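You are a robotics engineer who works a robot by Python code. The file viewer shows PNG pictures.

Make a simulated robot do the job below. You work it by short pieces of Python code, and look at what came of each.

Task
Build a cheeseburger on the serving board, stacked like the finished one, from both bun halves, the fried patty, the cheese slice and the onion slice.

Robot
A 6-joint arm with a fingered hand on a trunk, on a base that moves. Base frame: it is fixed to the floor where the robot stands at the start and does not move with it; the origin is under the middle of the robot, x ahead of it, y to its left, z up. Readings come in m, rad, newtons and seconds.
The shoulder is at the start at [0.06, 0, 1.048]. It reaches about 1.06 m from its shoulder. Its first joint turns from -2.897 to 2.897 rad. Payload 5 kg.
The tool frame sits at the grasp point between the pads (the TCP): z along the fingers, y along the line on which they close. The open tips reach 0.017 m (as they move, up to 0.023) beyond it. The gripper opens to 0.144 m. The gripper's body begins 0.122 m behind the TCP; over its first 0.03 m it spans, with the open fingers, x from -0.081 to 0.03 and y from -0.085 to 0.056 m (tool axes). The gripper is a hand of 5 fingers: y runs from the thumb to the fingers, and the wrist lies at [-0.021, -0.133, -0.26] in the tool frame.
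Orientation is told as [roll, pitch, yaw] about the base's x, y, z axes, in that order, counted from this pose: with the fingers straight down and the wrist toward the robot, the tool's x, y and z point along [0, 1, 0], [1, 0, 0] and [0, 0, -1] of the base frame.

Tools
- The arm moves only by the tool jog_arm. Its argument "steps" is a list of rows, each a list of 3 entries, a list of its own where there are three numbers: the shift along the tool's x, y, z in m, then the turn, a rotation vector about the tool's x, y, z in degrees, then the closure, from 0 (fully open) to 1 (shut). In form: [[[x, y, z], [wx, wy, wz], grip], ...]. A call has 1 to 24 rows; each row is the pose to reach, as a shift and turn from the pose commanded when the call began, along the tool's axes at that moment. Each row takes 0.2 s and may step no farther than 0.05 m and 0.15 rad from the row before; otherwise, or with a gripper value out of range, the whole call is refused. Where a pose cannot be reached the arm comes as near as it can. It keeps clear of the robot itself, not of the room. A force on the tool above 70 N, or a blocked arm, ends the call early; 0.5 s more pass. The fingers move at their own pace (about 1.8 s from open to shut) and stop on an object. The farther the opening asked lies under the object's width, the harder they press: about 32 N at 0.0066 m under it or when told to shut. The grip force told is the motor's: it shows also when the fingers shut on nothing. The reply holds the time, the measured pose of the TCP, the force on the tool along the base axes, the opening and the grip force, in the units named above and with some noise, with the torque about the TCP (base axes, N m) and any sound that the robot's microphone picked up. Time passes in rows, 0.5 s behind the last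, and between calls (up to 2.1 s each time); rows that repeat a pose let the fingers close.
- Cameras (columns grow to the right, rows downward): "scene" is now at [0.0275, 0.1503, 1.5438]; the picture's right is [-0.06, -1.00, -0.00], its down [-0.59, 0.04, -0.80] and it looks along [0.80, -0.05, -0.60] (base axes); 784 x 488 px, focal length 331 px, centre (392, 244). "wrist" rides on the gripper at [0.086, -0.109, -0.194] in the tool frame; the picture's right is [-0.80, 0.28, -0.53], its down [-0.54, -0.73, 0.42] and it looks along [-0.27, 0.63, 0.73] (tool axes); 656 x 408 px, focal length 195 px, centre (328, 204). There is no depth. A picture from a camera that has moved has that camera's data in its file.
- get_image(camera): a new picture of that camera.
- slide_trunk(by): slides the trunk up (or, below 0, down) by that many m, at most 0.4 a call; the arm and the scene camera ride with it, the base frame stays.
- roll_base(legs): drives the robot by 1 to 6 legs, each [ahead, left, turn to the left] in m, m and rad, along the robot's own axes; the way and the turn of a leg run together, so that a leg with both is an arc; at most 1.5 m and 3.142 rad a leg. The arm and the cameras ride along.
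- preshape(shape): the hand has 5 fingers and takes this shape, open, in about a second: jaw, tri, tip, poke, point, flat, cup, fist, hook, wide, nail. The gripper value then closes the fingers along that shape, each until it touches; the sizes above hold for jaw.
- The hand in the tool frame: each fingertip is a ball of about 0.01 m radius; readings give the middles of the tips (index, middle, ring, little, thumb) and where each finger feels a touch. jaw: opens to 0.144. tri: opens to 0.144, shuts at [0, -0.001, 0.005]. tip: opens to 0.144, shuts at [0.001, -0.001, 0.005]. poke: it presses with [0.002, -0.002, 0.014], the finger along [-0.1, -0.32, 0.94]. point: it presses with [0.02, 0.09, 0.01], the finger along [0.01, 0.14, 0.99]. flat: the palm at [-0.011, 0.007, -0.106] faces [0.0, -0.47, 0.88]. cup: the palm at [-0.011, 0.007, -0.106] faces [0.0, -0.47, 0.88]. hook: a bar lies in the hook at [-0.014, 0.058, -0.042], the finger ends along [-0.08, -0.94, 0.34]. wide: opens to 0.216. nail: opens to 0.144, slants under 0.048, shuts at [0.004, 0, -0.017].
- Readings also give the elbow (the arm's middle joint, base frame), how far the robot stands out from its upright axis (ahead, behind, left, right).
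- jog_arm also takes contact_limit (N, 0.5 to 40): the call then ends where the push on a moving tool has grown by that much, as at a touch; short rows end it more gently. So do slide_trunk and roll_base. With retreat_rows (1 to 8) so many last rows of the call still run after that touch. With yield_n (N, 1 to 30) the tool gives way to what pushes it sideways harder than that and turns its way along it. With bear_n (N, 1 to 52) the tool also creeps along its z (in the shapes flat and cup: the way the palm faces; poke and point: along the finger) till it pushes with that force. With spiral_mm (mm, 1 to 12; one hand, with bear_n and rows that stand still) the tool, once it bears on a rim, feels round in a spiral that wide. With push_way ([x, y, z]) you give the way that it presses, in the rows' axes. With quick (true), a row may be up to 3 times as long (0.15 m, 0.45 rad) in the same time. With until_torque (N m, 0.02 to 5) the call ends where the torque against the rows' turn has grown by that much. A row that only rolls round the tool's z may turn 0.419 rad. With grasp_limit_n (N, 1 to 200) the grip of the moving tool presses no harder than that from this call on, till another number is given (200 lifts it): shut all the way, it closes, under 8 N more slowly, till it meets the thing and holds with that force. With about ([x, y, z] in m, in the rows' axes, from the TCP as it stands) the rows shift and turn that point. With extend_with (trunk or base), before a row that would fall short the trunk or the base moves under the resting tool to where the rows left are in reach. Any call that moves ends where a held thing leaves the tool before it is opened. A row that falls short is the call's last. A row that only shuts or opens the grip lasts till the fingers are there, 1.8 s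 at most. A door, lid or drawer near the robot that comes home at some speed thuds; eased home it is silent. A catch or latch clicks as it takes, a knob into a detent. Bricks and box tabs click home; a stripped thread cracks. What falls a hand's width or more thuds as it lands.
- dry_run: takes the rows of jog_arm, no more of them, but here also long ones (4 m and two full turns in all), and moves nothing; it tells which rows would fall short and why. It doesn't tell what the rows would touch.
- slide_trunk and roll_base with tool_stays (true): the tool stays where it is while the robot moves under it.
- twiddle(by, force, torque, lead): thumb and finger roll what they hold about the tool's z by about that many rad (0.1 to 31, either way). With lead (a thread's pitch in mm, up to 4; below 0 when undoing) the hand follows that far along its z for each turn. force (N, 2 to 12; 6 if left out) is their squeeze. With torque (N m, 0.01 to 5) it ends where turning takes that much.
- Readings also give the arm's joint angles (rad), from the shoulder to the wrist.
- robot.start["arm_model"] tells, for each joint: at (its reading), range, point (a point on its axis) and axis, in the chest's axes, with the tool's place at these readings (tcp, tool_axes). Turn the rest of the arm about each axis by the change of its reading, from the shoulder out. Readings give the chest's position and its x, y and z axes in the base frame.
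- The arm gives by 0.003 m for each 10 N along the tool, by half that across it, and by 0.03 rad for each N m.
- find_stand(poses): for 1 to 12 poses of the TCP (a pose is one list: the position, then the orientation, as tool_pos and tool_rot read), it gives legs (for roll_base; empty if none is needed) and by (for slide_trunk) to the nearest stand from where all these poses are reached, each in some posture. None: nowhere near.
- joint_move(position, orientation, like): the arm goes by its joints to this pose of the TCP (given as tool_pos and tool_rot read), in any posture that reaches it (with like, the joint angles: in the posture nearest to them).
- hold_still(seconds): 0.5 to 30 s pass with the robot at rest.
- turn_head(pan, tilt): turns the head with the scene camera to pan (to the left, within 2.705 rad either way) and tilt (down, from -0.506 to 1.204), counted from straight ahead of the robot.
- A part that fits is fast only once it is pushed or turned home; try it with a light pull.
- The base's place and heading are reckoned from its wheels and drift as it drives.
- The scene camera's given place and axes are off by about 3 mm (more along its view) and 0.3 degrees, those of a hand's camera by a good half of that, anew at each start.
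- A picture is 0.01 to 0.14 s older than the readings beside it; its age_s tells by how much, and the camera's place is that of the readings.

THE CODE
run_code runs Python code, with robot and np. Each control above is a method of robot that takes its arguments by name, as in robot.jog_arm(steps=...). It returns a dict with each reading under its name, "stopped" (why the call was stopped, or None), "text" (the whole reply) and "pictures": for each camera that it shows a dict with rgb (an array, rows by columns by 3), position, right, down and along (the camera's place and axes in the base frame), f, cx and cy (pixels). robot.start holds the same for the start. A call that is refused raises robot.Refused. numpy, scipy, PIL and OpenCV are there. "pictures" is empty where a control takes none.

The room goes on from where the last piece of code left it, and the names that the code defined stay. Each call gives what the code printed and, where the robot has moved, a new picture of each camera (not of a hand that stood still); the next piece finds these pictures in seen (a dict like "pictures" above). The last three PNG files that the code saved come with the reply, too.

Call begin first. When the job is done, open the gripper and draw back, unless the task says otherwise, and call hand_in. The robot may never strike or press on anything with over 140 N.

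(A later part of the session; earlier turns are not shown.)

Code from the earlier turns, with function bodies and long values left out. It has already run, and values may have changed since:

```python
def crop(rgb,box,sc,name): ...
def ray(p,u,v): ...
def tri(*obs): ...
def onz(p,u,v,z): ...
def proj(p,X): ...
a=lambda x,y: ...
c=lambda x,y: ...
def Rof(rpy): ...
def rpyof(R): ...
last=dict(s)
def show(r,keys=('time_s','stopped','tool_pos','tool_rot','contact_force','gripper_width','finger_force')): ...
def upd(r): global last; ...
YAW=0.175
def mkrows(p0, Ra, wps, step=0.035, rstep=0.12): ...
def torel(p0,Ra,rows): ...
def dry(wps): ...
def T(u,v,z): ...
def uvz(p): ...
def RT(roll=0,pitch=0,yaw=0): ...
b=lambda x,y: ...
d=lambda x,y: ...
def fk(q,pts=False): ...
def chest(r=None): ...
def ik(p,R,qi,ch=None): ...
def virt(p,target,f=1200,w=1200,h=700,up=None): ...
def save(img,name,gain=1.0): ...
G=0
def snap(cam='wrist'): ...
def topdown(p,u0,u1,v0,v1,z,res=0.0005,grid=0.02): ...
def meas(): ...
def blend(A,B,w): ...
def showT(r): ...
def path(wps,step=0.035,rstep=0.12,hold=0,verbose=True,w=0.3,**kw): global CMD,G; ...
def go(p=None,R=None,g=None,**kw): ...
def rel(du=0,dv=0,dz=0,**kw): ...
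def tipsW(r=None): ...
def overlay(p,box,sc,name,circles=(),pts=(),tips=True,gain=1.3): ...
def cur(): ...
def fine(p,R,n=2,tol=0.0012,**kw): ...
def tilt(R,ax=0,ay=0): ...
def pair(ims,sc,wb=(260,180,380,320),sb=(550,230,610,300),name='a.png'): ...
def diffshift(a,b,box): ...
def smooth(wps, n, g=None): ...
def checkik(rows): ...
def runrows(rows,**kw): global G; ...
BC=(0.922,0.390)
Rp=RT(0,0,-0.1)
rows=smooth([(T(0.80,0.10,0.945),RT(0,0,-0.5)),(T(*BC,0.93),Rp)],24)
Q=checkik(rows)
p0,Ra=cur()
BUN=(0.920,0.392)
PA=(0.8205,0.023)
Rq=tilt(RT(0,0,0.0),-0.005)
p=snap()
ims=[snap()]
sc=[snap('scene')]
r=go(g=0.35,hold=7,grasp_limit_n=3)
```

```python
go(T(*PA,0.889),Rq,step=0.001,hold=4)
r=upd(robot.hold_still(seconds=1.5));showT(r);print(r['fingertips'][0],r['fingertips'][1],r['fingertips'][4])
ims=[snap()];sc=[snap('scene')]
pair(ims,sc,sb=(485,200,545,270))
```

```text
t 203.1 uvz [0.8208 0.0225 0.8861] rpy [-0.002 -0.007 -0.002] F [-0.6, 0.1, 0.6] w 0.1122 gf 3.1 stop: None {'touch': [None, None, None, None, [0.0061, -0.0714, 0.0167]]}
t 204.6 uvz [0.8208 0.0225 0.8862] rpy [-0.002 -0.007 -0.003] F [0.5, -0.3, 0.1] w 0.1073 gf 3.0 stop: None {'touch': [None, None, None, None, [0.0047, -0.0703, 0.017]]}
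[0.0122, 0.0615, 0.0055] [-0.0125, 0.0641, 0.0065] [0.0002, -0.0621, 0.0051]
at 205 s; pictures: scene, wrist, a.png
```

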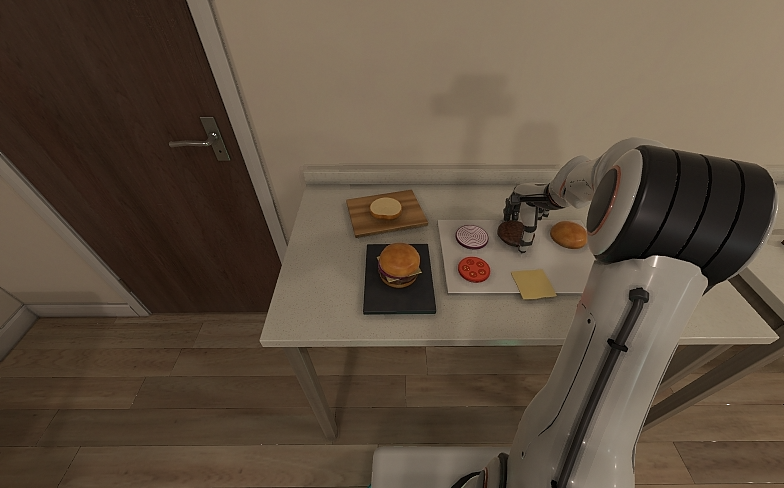

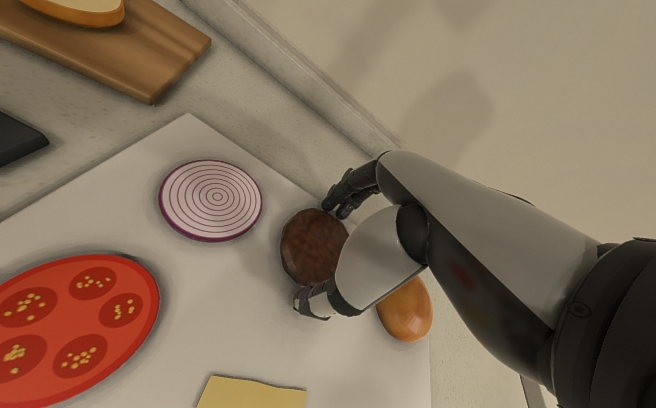

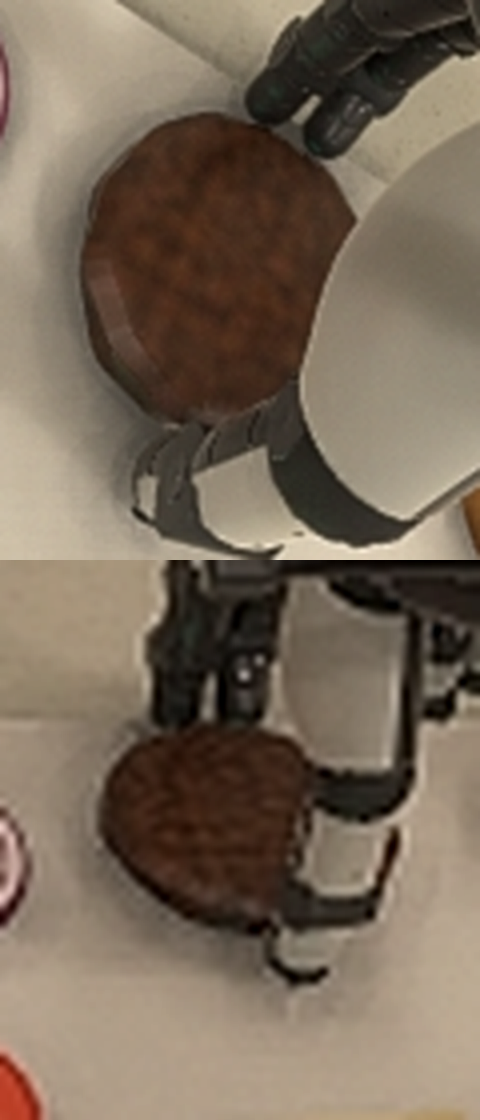

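```python
ims=[];sc=[]
for i in range(3):
    r=upd(robot.hold_still(seconds=1.5));showT(r);print(r['fingertips'][0],r['fingertips'][1],r['fingertips'][4])
    ims.append(snap());sc.append(snap('scene'))
pair(ims,sc,sb=(485,200,545,270))
```

```text
t 206.4 uvz [0.8208 0.0225 0.8862] rpy [-0.001 -0.006 -0.003] F [-0.2, -0.2, 1.4] w 0.1005 gf 2.9 stop: None {'touch': [None, None, None, None, [0.0053, -0.0675, 0.017]]}
[0.0123, 0.0594, 0.0059] [-0.0123, 0.06, 0.0058] [-0.0006, -0.0602, 0.0048]
t 207.9 uvz [0.8209 0.0225 0.8861] rpy [ 0.001 -0.007 -0.003] F [-0.8, 0.2, 1.9] w 0.0967 gf 3.2 stop: None {'touch': [None, [-0.0177, 0.0583, 0.0175], None, None, [0.0058, -0.0657, 0.0173]]}
[0.0123, 0.0594, 0.0059] [-0.0134, 0.0588, 0.006] [-0.0005, -0.0593, 0.0038]
t 209.4 uvz [0.821  0.0225 0.8861] rpy [ 0.001 -0.007 -0.003] F [-0.8, 0.4, 1.2] w 0.0966 gf 3.5 stop: None {'touch': [None, [-0.018, 0.0575, 0.0171], None, None, [0.0047, -0.0667, 0.0169]]}
[0.0134, 0.0579, 0.0057] [-0.0138, 0.0581, 0.0055] [-0.0005, -0.0593, 0.0038]
at 209 s; pictures: scene, wrist, a.png
```

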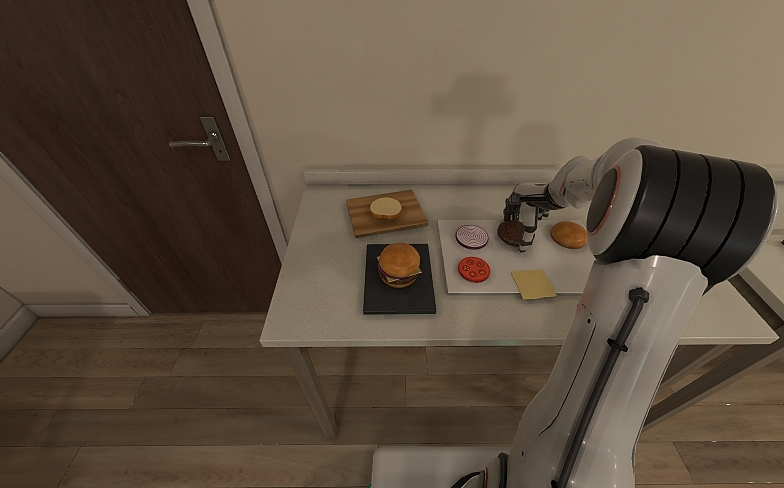

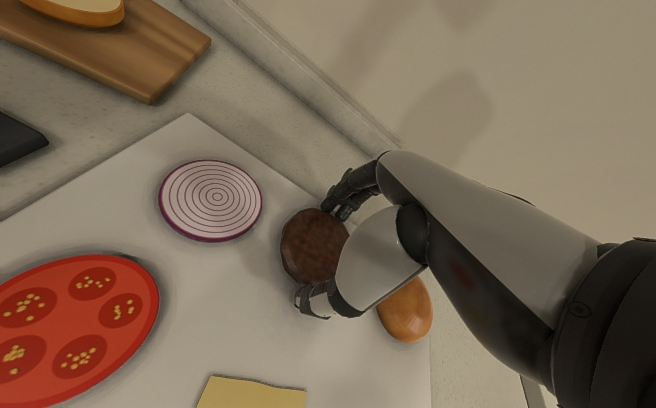

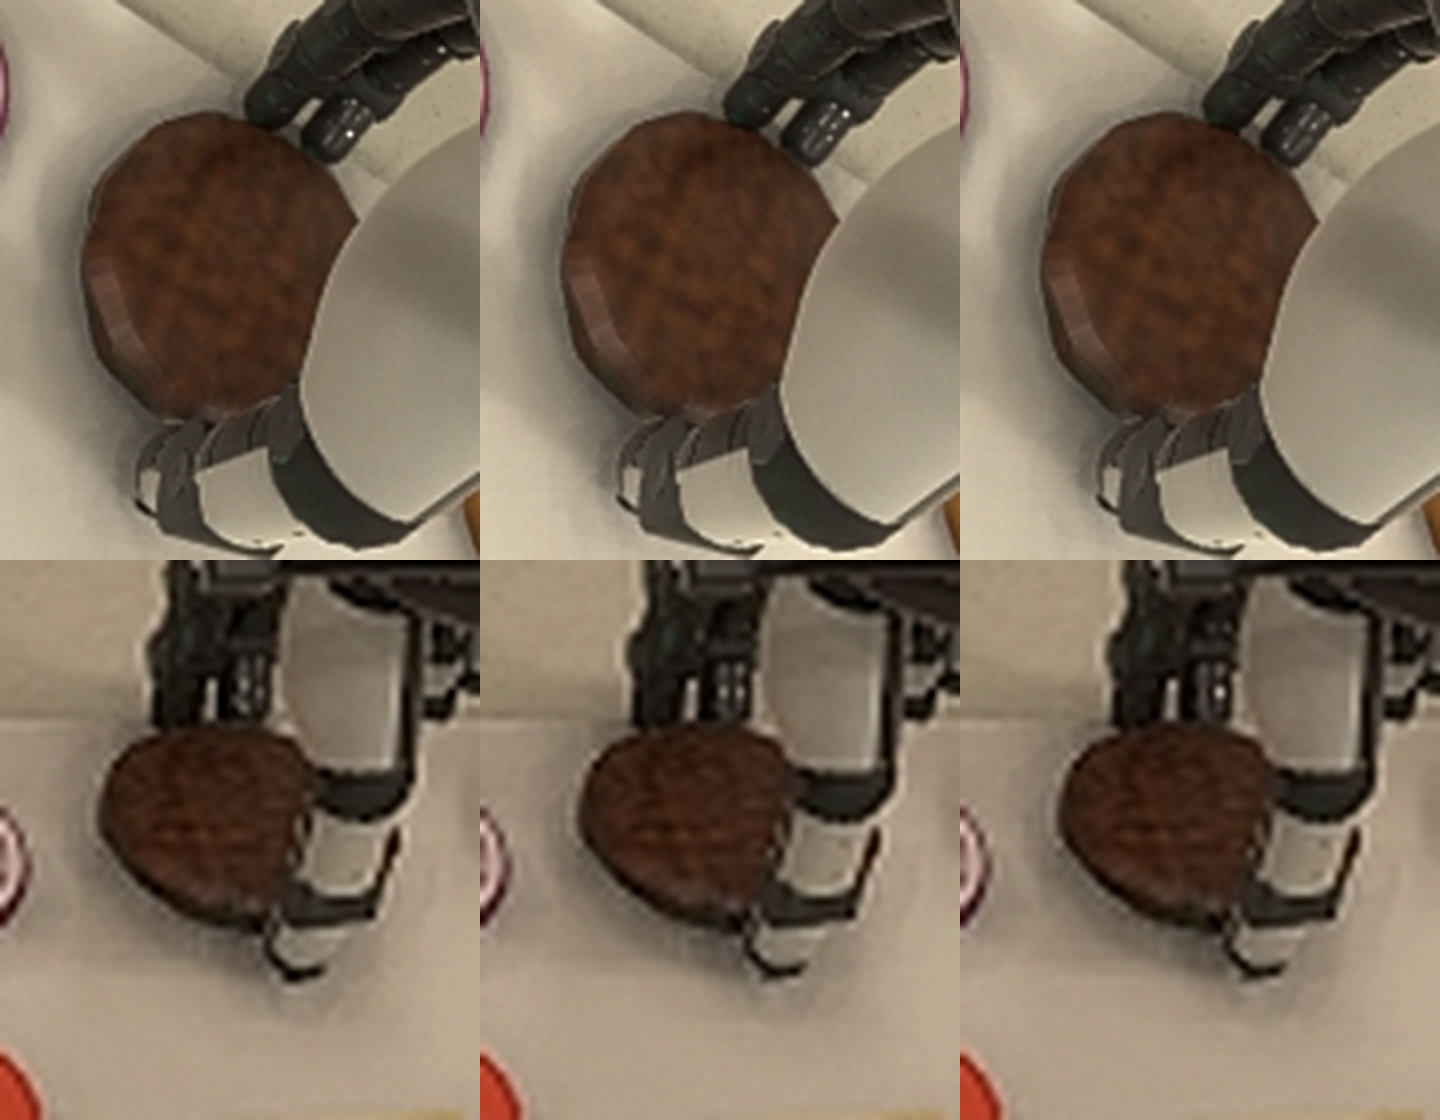

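```python
r=go(g=0.42,hold=5,grasp_limit_n=5)
ims=[snap()];sc=[snap('scene')]
r=rel(dz=0.016,step=0.003)
ims.append(snap());sc.append(snap('scene'))
r=upd(robot.hold_still(seconds=2));showT(r);print(r['mean force'],r['fingertips'])
ims.append(snap());sc.append(snap('scene'))
pair(ims,sc,sb=(485,200,545,270))
```

```text
t 210.8 uvz [0.821  0.0226 0.8862] rpy [ 0.001 -0.007 -0.003] F [0.2, -0.4, 0.1] w 0.0931 gf 5.1 stop: None {'touch': [None, None, None, None, [0.0052, -0.0643, 0.0171]]}
t 212.3 uvz [0.8208 0.0223 0.9039] rpy [-0.001 -0.009 -0.003] F [0.2, -0.2, -0.3] w 0.0924 gf 5.1 stop: None {}
t 214.3 uvz [0.8208 0.0224 0.9037] rpy [ 0.001 -0.009 -0.003] F [-0.3, 0.0, -1.1] w 0.0924 gf 5.1 stop: None {}
[-0.17, -0.05, -1.22] [[0.0126, 0.057, 0.0049], [-0.0125, 0.0571, 0.0058], [-0.0355, -0.0073, -0.0911], [-0.0513, -0.0084, -0.0976], [-0.0005, -0.0578, 0.0039]]
at 214 s; pictures: scene, wrist, a.png
```

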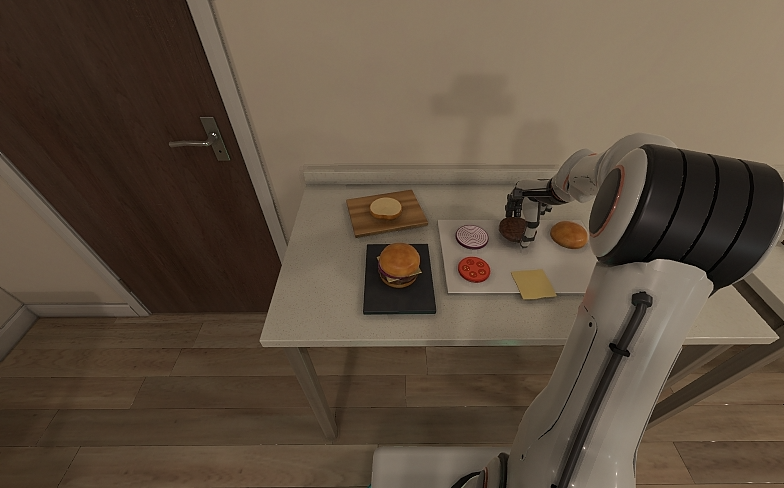

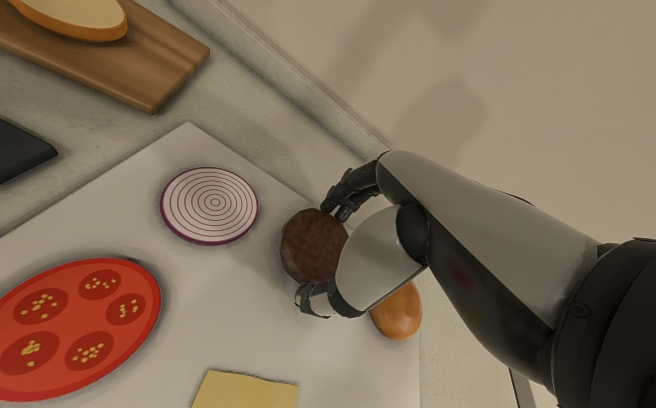

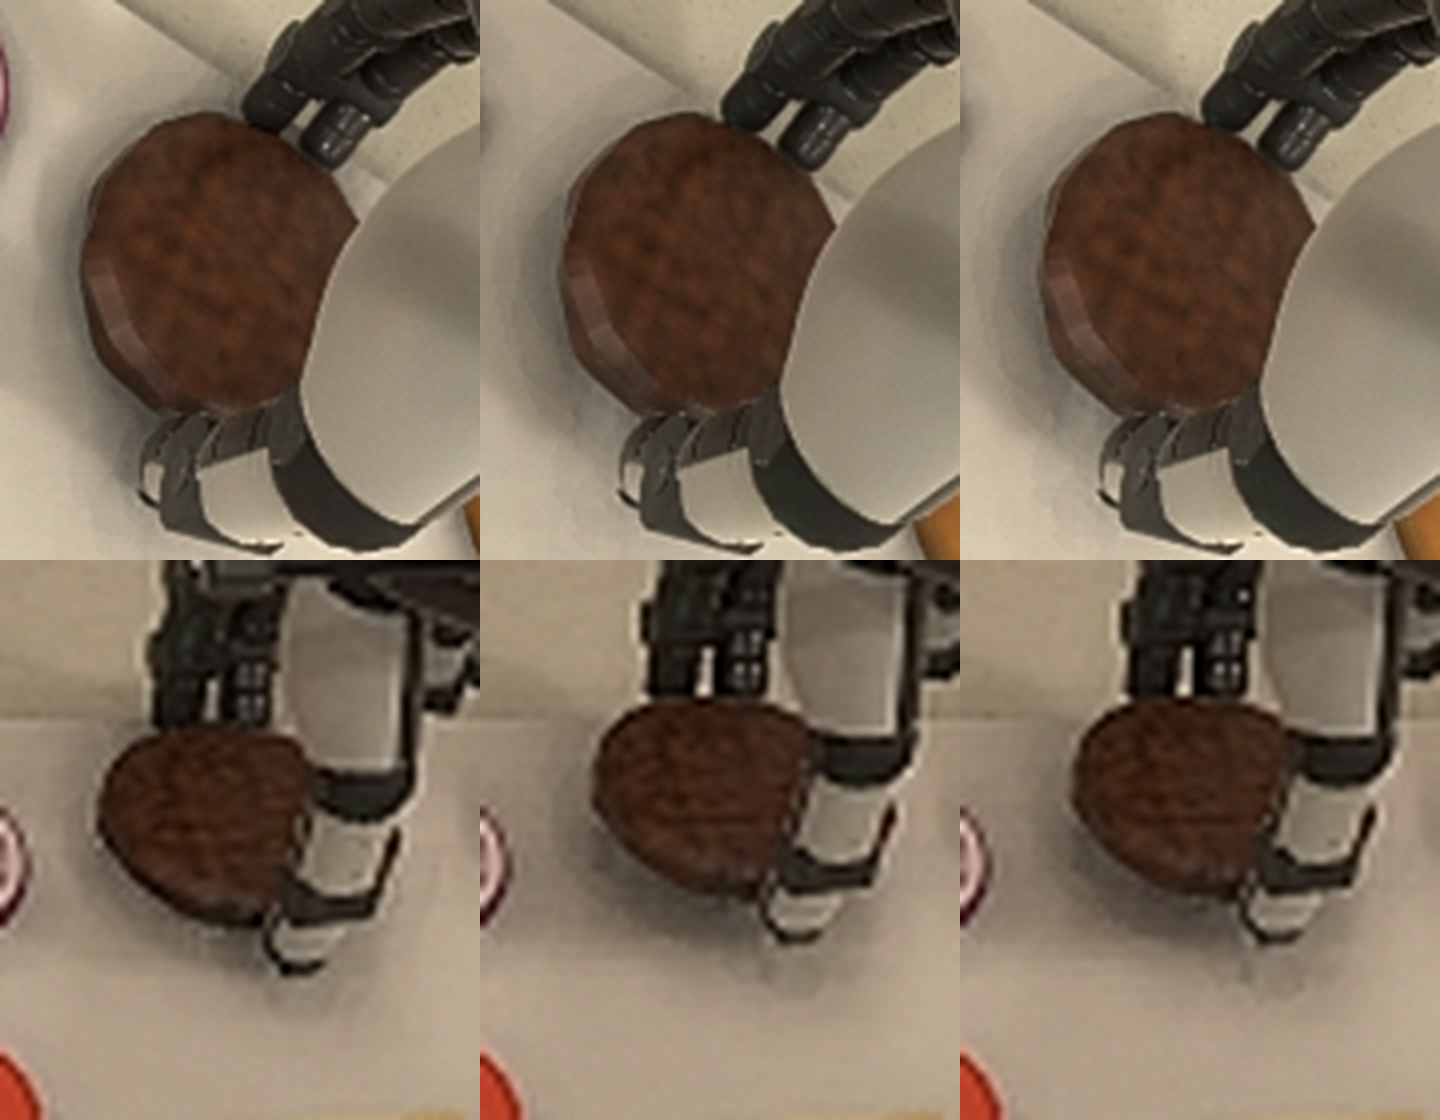

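```python
r=rel(dz=0.04,step=0.01)
rows=smooth([(T(*BUN,0.945),Rq)],20)
Q=checkik(rows)
if Q[:,7].max()<1e-3 and not r['stopped']:
    r=runrows(rows)
    go(T(*BUN,0.922),Rq,step=0.006)
    fine(T(*BUN,0.920),Rq,step=0.003)
    p=snap();zt=meas()[0][2]
    overlay(p,(250,170,400,330),6,'a.png',[(*BUN,zt-0.008,0.05),(*BUN,0.892,0.048)])
    crop(snap('scene')['rgb'],(345,170,430,240),12,'b.png')
```

```text
t 215.7 uvz [0.8205 0.021  0.9457] rpy [ 0.001 -0.009 -0.003] F [-0.4, -0.9, -0.9] w 0.0924 gf 4.9 stop: None {}
max err 0.0 max step [0.05 0.03 0.   0.04 0.07 0.02 0.11] min|q5| 0.52 end [-0.24  0.61  0.    1.34 -0.44  0.67  0.24]
t 220.8 uvz [0.919  0.3939 0.9437] rpy [ 0.001 -0.011  0.002] F [0.0, 0.0, -1.4] w 0.0924 gf 5.2 stop: None {}
t 222.0 uvz [0.9185 0.3909 0.9202] rpy [-0.001  0.002  0.002] F [0.0, -0.4, -0.7] w 0.0924 gf 4.6 stop: None {}
t 223.3 uvz [0.9205 0.3922 0.9206] rpy [ 0.004 -0.005  0.001] F [0.0, -0.3, -2.2] w 0.0924 gf 4.8 stop: None {}
at 223 s; pictures: scene, wrist, a.png, b.png
```

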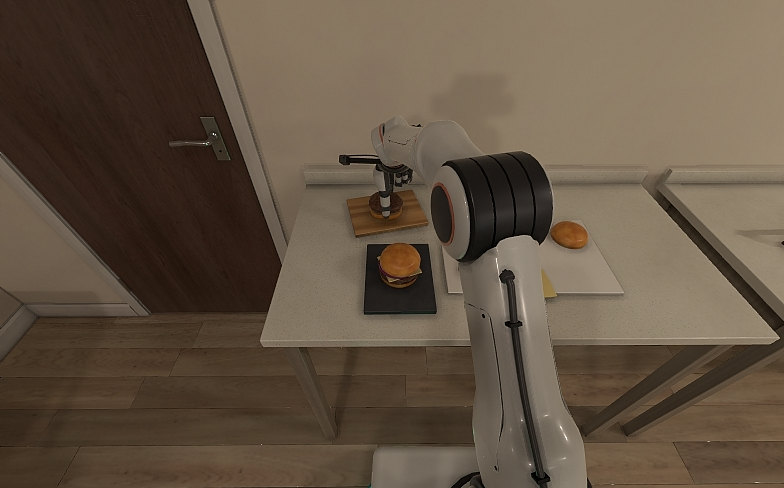

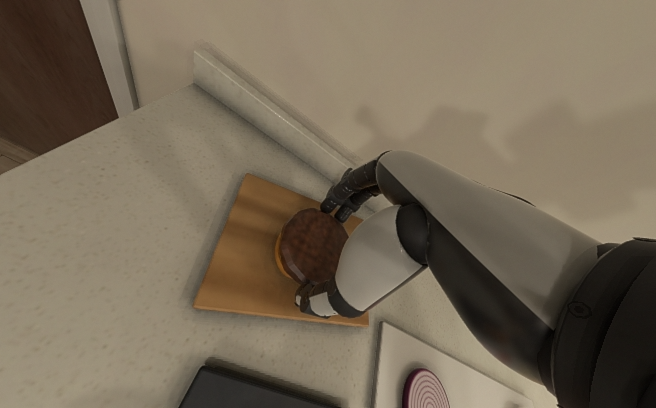

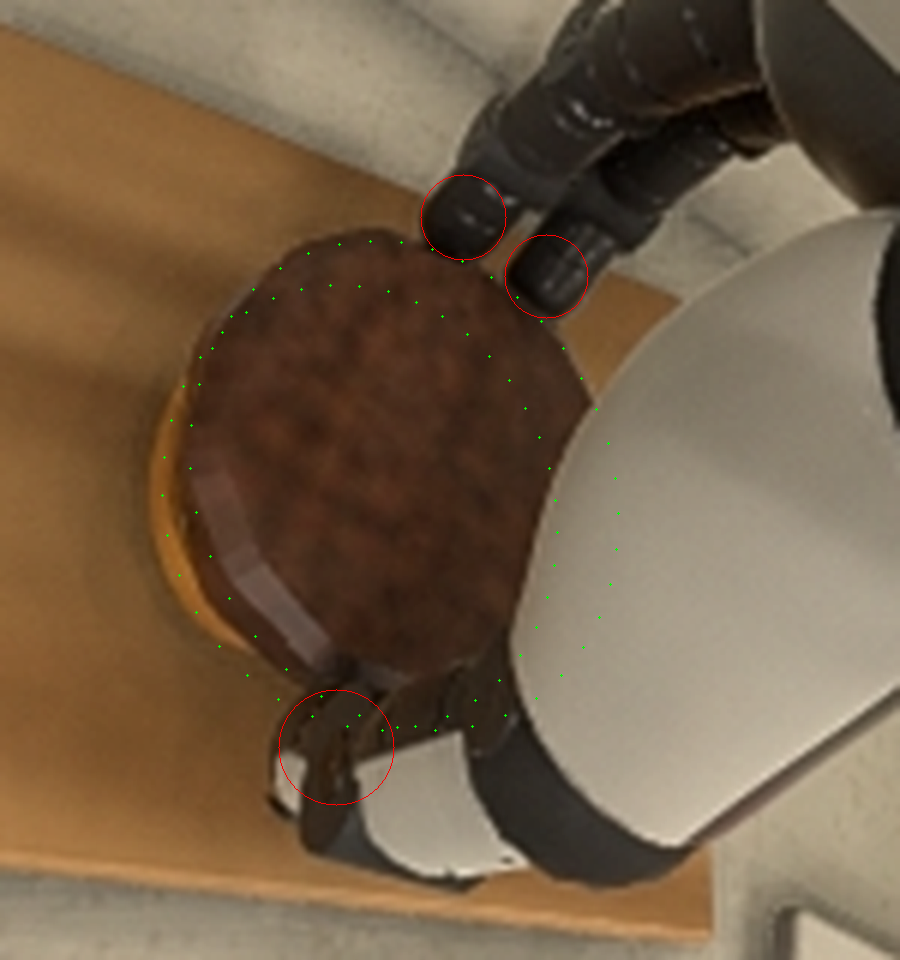

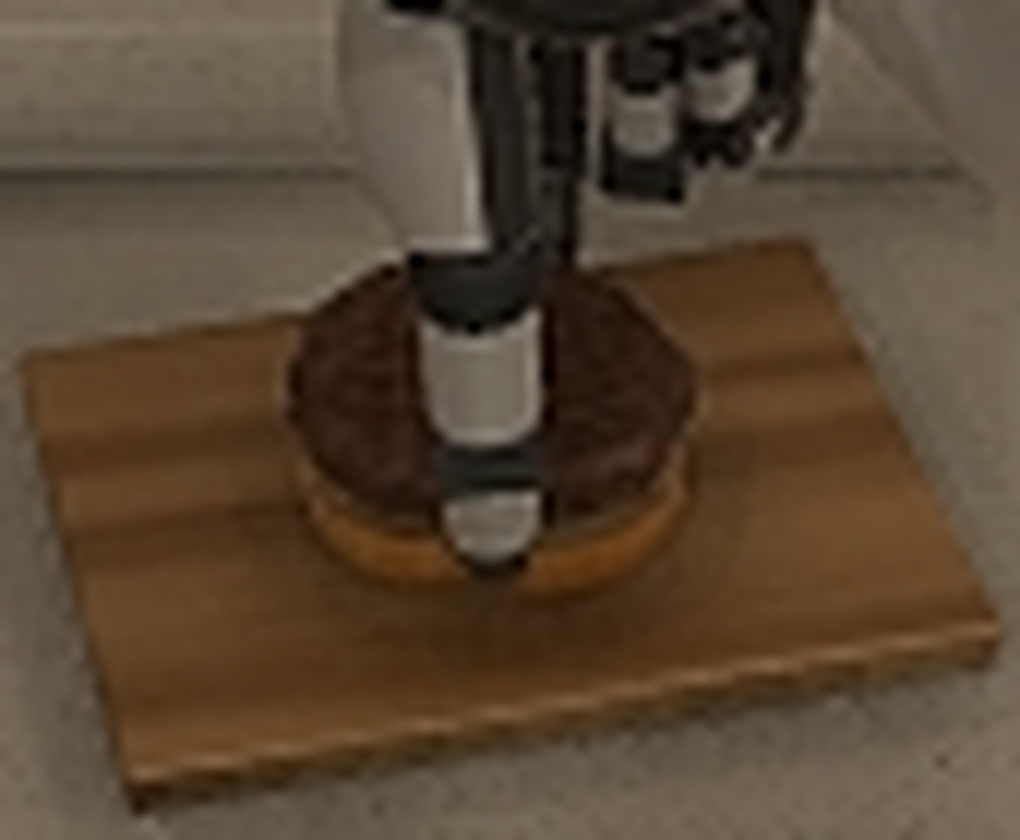

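```python
for zt in (0.913,0.910,0.908,0.906):
    go(T(*BUN,zt),Rq,step=0.0015,verbose=False)
    r=upd(robot.hold_still(seconds=1.5));showT(r);print(r['mean force'])
    if r['mean force'][2]>-0.35:break
p0,Ra=cur()
r=runrows([(p0,Ra,g) for g in (0.34,0.30,0.25,0.2,0.12,0.12)])
r=rel(dz=0.05,step=0.012)
r=go(T(0.90,0.34,0.99),Rp)
p=snap()
save(topdown(p,0.83,1.01,0.30,0.48,0.903,0.00025,0.02),'b.png')
crop(snap('scene')['rgb'],(345,170,430,240),12,'a.png')
```

```text
t 226.2 uvz [0.9197 0.3927 0.915 ] rpy [-0.001 -0.006  0.001] F [1.1, 0.3, -1.1] w 0.0924 gf 5.1 stop: None {}
[0.18, -0.1, -0.95]
t 228.8 uvz [0.919  0.3921 0.9095] rpy [-0.005 -0.005  0.001] F [1.2, 0.2, 0.8] w 0.0924 gf 4.9 stop: None {}
[0.5, -0.01, 0.5]
t 231.0 uvz [0.918  0.391  0.9086] rpy [-0.005 -0.005  0.001] F [-0.8, 0.0, 0.1] w 0.1264 gf 0.1 stop: None {}
t 232.5 uvz [0.918  0.3915 0.9606] rpy [-0.005 -0.005 -0.001] F [0.6, -0.5, -0.4] w 0.1264 gf 0.0 stop: None {}
t 233.3 uvz [0.899  0.3378 0.9895] rpy [ 0.008  0.001 -0.098] F [-0.2, 0.4, 0.1] w 0.1264 gf 0.1 stop: None {}
at 233 s; pictures: scene, wrist, b.png, a.png
```

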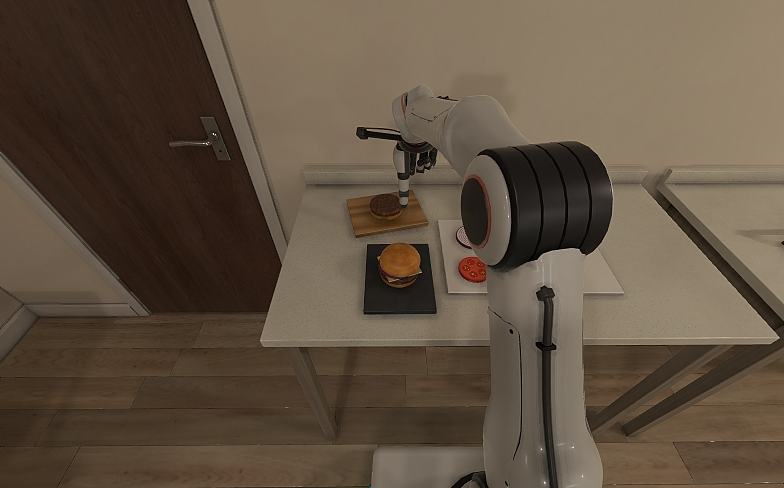

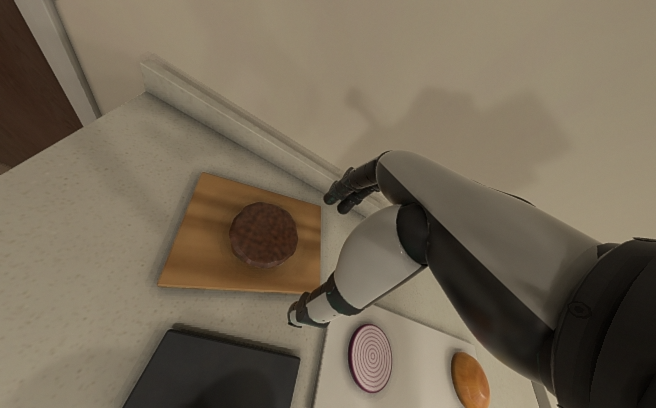

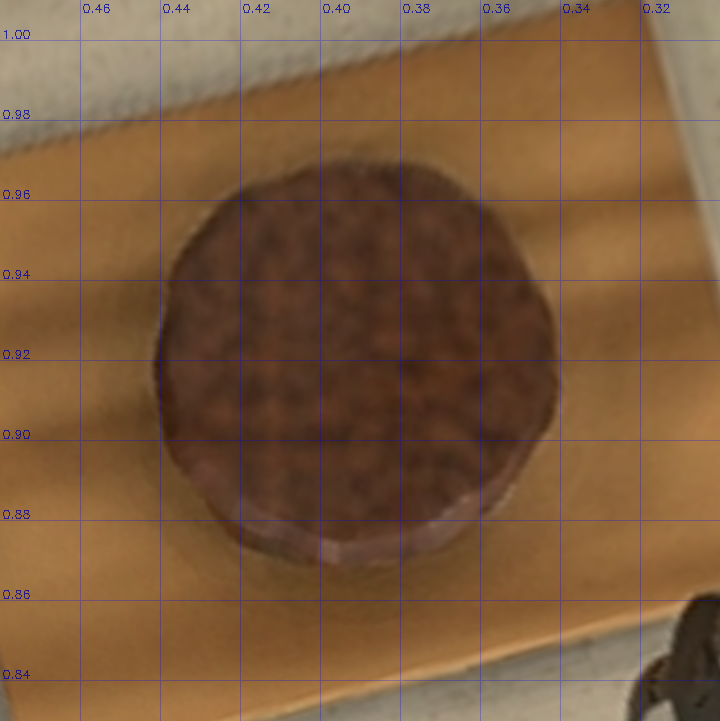

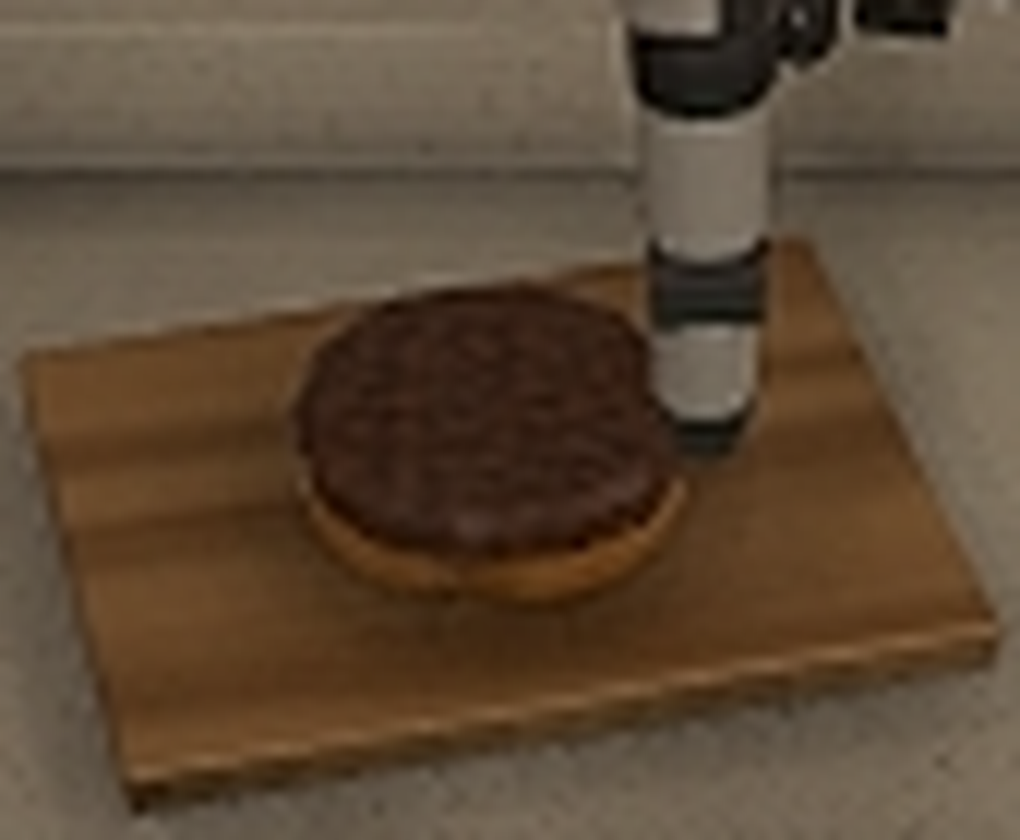

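```python
PAT=(0.9195,0.391)
go(T(0.80,0.10,1.02),RT(),verbose=False)
go(T(0.66,-0.03,0.98),RT(),hold=1)
pa=snap()
for g in (0.8,0.92,1.0):
    r=go(g=g,hold=5,verbose=False,grasp_limit_n=10);print(g,r['gripper_width'],r['finger_force'],r['fingertips'])
r=upd(robot.preshape(shape='poke'));G=0;print(r['fingertips'],r['gripper_width'])
go(T(0.62,-0.05,0.95),RT(0,-0.15,0.3),hold=1)
pb=snap()
print(last['joint angles'])
save(np.hstack([topdown(q_,0.47,0.72,-0.06,0.11,0.8715,0.00025,0.02) for q_ in (pa,pb)]),'a.png')
```

```text
t 237.8 uvz [ 0.6585 -0.0299  0.9826] rpy [-0.008  0.002  0.003] F [0.2, -0.7, 0.2] w 0.1264 gf 0.0 stop: None {}
0.8 0.0299 0.1 [[0.012, 0.0251, 0.0056], [-0.0136, 0.0238, 0.0047], [-0.0352, -0.0093, -0.079], [-0.0524, -0.0111, -0.087], [0.0005, -0.0267, 0.0044]]
0.92 0.0105 0.0 [[0.0119, 0.0162, 0.0062], [-0.0136, 0.0152, 0.005], [-0.0352, -0.0093, -0.079], [-0.052, -0.0114, -0.0881], [0.0004, -0.0168, 0.0046]]
1.0 0.0001 9.9 [[0.012, 0.0055, 0.0054], [-0.0136, 0.0062, 0.0038], [-0.036, -0.0081, -0.0922], [-0.052, -0.0078, -0.0993], [0.0004, -0.0056, 0.0031]]
[[0.0017, 0.0066, 0.0055], [-0.0135, -0.0063, -0.0601], [-0.036, -0.0108, -0.0707], [-0.0535, -0.0114, -0.0807], [0.015, -0.0014, -0.0551]] 0.0001
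t 247.9 uvz [ 0.6212 -0.0508  0.9497] rpy [ 0.007 -0.154  0.301] F [0.1, -0.4, 0.3] w 0.0001 gf 0.1 stop: None {}
[0.866, 0.155, 0.0, 2.032, 0.737, 1.042, -2.096]
at 248 s; pictures: scene, wrist, a.png
```

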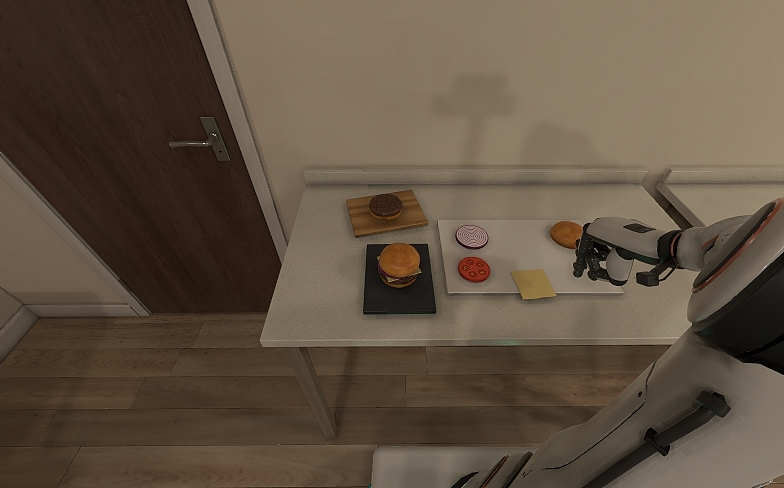

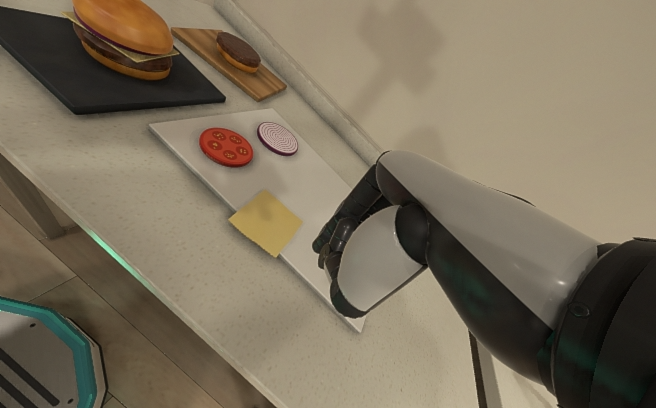

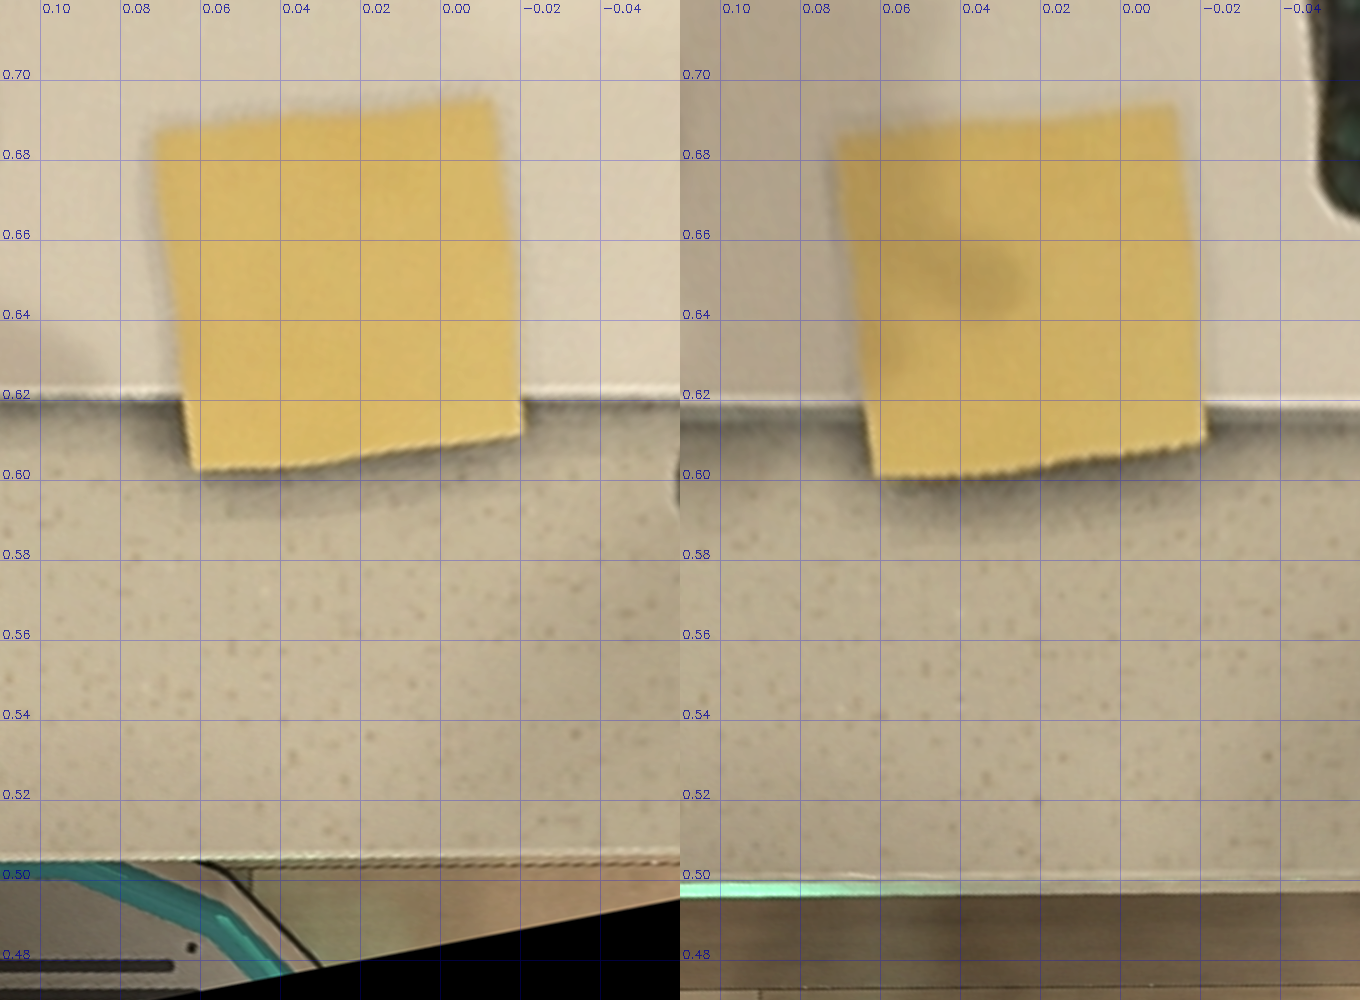

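```python
cp,cR=chest();print(uvz(cp))
def scan(du,dv,dz,poses,qi=[0.6,0.3,0,2.1,-1.0,-1.0,0.3]):
    ch=(cp+T(du,dv,dz),cR);q=np.array(qi)
    print('--',du,dv,dz)
    for (u,v,z,pit,yw) in poses:
        q,e=ik(T(u,v,z),RT(0,pit,yw),q,ch);_,_,P=fk(q,True);print((u,v,z,pit,yw),q.round(2),round(e,4),'lowest joint z',(P[3:,2]+ch[0][2]).round(3))
poses=[(0.64,0.025,0.88,-0.55,0),(0.51,0.025,0.87,-0.55,0),(0.44,0.025,0.86,-1.1,0),(0.49,0.025,0.86,-1.1,0),(0.49,0.025,1.0,-0.7,0)]
scan(-0.28,-0.05,0,poses);scan(-0.33,-0.1,0,poses)
poses2=[(0.70,0.1,1.0,-0.7,0.4),(0.93,0.40,1.0,-0.5,1.0),(0.90,0.36,0.93,-0.8,1.0),(0.90,0.36,0.93,-1.0,1.0)]
scan(0,-0.1,0,poses2);scan(0,-0.25,0,poses2);scan(-0.05,-0.25,0,poses2)
```

```text
[0.1123 0.2228 1.0472]
-- -0.28 -0.05 0
(0.64, 0.025, 0.88, -0.55, 0) [ 0.32  0.59  0.    1.84 -0.44 -0.64  0.57] 0.0 lowest joint z [1.245 1.033 1.007]
(0.51, 0.025, 0.87, -0.55, 0) [ 0.43  0.39  0.    2.24 -0.38 -0.87  0.53] 0.0 lowest joint z [1.265 1.022 0.997]
(0.44, 0.025, 0.86, -1.1, 0) [ 0.58  0.78  0.    2.38  0.19 -2.21  0.77] 0.0 lowest joint z [1.138 0.859 0.872]
(0.49, 0.025, 0.86, -1.1, 0) [ 0.5   0.8   0.    2.27  0.2  -2.08  0.74] 0.0 lowest joint z [1.138 0.859 0.872]
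(0.49, 0.025, 1.0, -0.7, 0) [ 0.47  0.09  0.    2.34 -0.5  -0.86  0.69] 0.0 lowest joint z [1.323 1.113 1.098]
-- -0.33 -0.1 0
(0.64, 0.025, 0.88, -0.55, 0) [ 0.21  0.67  0.    1.71 -0.32 -0.54  0.47] 0.0 lowest joint z [1.234 1.033 1.007]
(0.51, 0.025, 0.87, -0.55, 0) [ 0.27  0.44  0.    2.15 -0.22 -0.78  0.44] 0.0 lowest joint z [1.26  1.022 0.997]
(0.44, 0.025, 0.86, -1.1, 0) [ 0.37  0.79  0.    2.33  0.37 -2.14  0.75] 0.0 lowest joint z [1.138 0.859 0.872]
(0.49, 0.025, 0.86, -1.1, 0) [ 0.32  0.82  0.    2.2   0.34 -1.99  0.7 ] 0.0 lowest joint z [1.136 0.859 0.872]
(0.49, 0.025, 1.0, -0.7, 0) [ 0.3   0.15  0.    2.25 -0.3  -0.77  0.53] 0.0 lowest joint z [1.32  1.113 1.098]
-- 0 -0.1 0
(0.7, 0.1, 1.0, -0.7, 0.4) [ 0.47 -0.03  0.    2.47 -0.84 -1.12  0.95] 0.0 lowest joint z [1.327 1.113 1.098]
(0.93, 0.4, 1.0, -0.5, 1.0) [-0.1   0.7   0.    1.29 -1.52 -0.96  1.64] 0.0 lowest joint z [1.277 1.165 1.136]
(0.9, 0.36, 0.93, -0.8, 1.0) [ 0.01  0.77  0.    1.58 -0.9  -1.29  1.11] 0.0 lowest joint z [1.211 1.016 1.007]
(0.9, 0.36, 0.93, -1.0, 1.0) [ 0.03  0.87  0.    1.58 -0.64 -1.54  1.06] 0.0 lowest joint z [1.172 0.959 0.964]
-- 0 -0.25 0
(0.7, 0.1, 1.0, -0.7, 0.4) [-0.01 -0.12  0.    2.57 -0.38 -0.84  0.6 ] 0.0015 lowest joint z [1.328 1.114 1.098]
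(0.93, 0.4, 1.0, -0.5, 1.0) [-0.32  0.8   0.    1.12 -1.63 -0.74  1.75] 0.0 lowest joint z [1.259 1.165 1.136]
(0.9, 0.36, 0.93, -0.8, 1.0) [-0.24  0.81  0.    1.51 -0.77 -1.07  0.99] 0.0 lowest joint z [1.204 1.016 1.007]
(0.9, 0.36, 0.93, -1.0, 1.0) [-0.22  0.89  0.    1.52 -0.5  -1.35  0.92] 0.0 lowest joint z [1.167 0.959 0.964]
-- -0.05 -0.25 0
(0.7, 0.1, 1.0, -0.7, 0.4) [-0.01  0.01  0.    2.43 -0.38 -0.84  0.6 ] 0.0 lowest joint z [1.326 1.113 1.098]
(0.93, 0.4, 1.0, -0.5, 1.0) [-0.3   0.99  0.    0.78 -1.78 -0.82  1.98] 0.0 lowest joint z [1.221 1.165 1.136]
(0.9, 0.36, 0.93, -0.8, 1.0) [-0.22  0.93  0.    1.28 -0.87 -1.03  1.11] 0.0 lowest joint z [1.182 1.016 1.007]
(0.9, 0.36, 0.93, -1.0, 1.0) [-0.21  1.01  0.    1.29 -0.59 -1.27  1.  ] 0.0 lowest joint z [1.145 0.959 0.964]
at 248 s; pictures: none, as the robot has not moved
```

```python
go(T(0.66,0.0,1.12),RT(0,-0.1,0.1))
r=upd(robot.roll_base(legs=[[-0.30,-0.08,0]]));showT(r);print(uvz(chest()[0]),r['robot x, y, heading'])
go(T(0.45,0.0,1.12),RT(0,-0.1,0.1))
q,e=ik(T(0.52,0.025,1.10),RT(0,-0.6,0),[0.4,0.1,0,2.1,-0.5,-0.7,0.6]);print(q,e)
r=upd(robot.joint_move(position=T(0.52,0.025,1.10).tolist(),orientation=[0,-0.6,YAW],like=q.tolist()));showT(r);print(r['joint angles'])
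Rd=RT(0,-0.58,0)
rows=smooth([(T(0.64,0.025,0.94),Rd)],10);checkik(rows);runrows(rows);print(last['joint angles'])
r=upd(robot.turn_head(pan=-0.25,tilt=0.72))
p=snap()
save(topdown(p,0.47,0.72,-0.06,0.11,0.8715,0.00025,0.02),'a.png')
```

```text
t 249.6 uvz [0.6591 0.0042 1.117 ] rpy [-0.006 -0.1    0.095] F [-0.6, 1.7, 0.4] w 0.0001 gf 0.1 stop: None {}
t 251.9 uvz [ 0.3587 -0.0687  1.1154] rpy [-0.002 -0.099  0.11 ] F [-0.5, 0.2, 0.1] w 0.0001 gf 0.0 stop: None {}
[-0.1918  0.1423  1.0482] [-0.2138, 0.1057, 0.188]
t 253.3 uvz [0.4485 0.001  1.1202] rpy [-0.001 -0.095  0.101] F [-0.7, 0.3, 0.1] w 0.0001 gf 0.1 stop: None {}
[ 0.3495  0.0021  0.      2.069  -1.0261 -0.4127  1.0972] 1.7522795934525404e-10
t 257.0 uvz [0.5201 0.0253 1.1002] rpy [ 0.    -0.602 -0.002] F [0.1, 1.0, 0.4] w 0.0001 gf 0.0 stop: None {}
[0.344, 0.0, 0.0, 2.072, -1.011, -0.407, 1.08]
max err 0.0 max step [0.01 0.08 0.   0.05 0.1  0.02 0.09] min|q5| 0.41 end [ 0.27  0.52  0.    1.8  -0.44 -0.54  0.58]
t 259.5 uvz [0.6403 0.0244 0.9399] rpy [ 0.003 -0.575 -0.001] F [0.3, 0.3, 0.8] w 0.0001 gf 0.0 stop: None {}
[0.274, 0.513, 0.0, 1.805, -0.459, -0.531, 0.59]
at 261 s; pictures: scene, wrist, a.png
```

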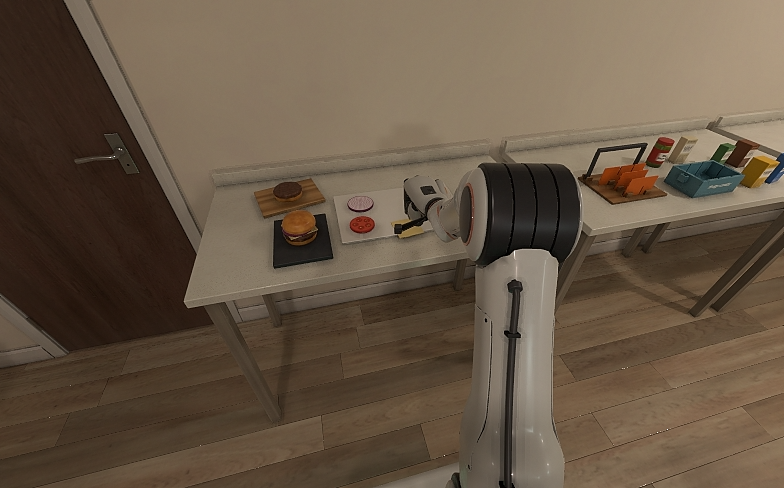

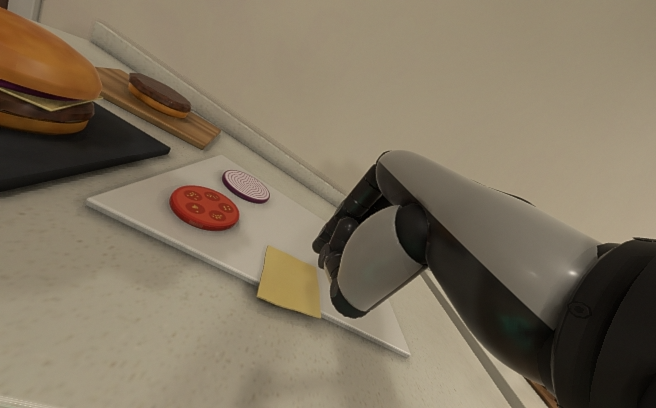

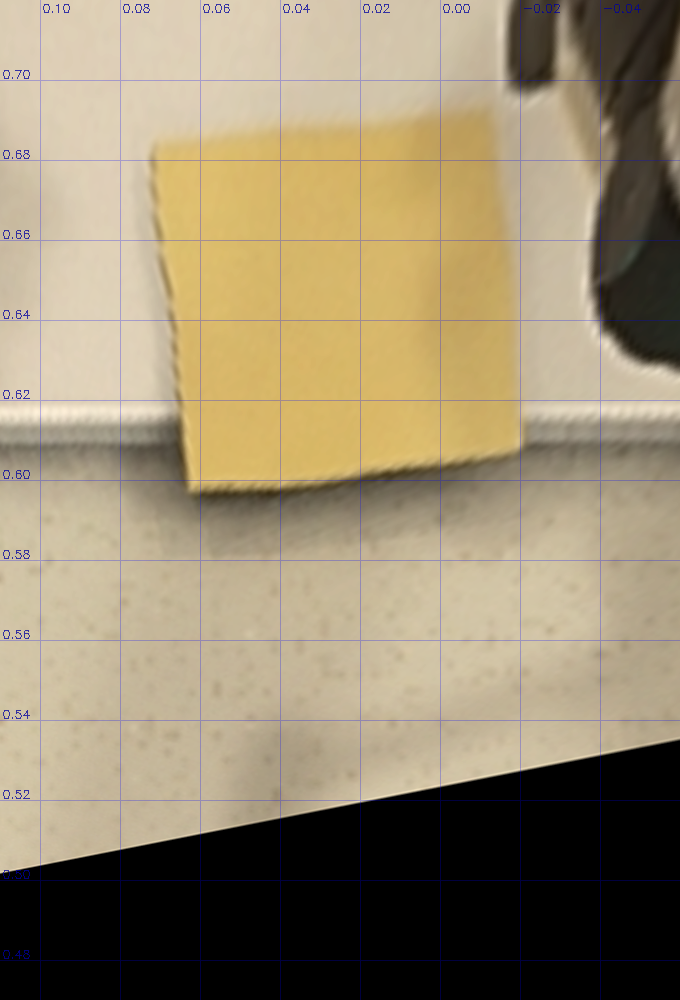

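```python
def tipgo(i,X,R,**kw):
    off=R@np.array(last['fingertips'][i]);return go(np.array(X)-off,R,**kw)
def tipfine(i,X,R,**kw):
    off=R@np.array(last['fingertips'][i]);return fine(np.array(X)-off,R,**kw)
def tp(i): return uvz(tipsW()[i])
tipgo(0,T(0.640,0.024,0.895),Rd,step=0.012)
tipfine(0,T(0.640,0.024,0.889),Rd,step=0.003)
r=tipgo(0,T(0.640,0.024,0.872),Rd,step=0.001,contact_limit=1.8);print(tp(0))
r=upd(robot.hold_still(seconds=1.5));print(r['mean force'],r.get('touch'))
pa=snap()
overlay(pa,(230,170,400,330),6,'a.png');
```

```text
t 262.0 uvz [0.6381 0.0206 0.8988] rpy [ 0.001 -0.584  0.   ] F [0.0, -0.5, 0.2] w 0.0001 gf 0.1 stop: None {}
t 263.2 uvz [0.6381 0.0211 0.8927] rpy [-0.008 -0.58   0.007] F [-0.9, 0.4, -0.4] w 0.0001 gf 0.1 stop: None {}
t 265.8 uvz [0.6366 0.0208 0.8843] rpy [ 0.001 -0.581  0.001] F [-0.5, -1.2, 2.5] w 0.0001 gf 0.1 stop: stopped in row 10: the force on the tool changed by as much as was asked; the commanded pose now lies on the row's line, as far along as the tool got {}
[0.6401 0.0235 0.8821]
[-0.17, -0.27, 0.91] None
at 267 s; pictures: scene, wrist, a.png
```

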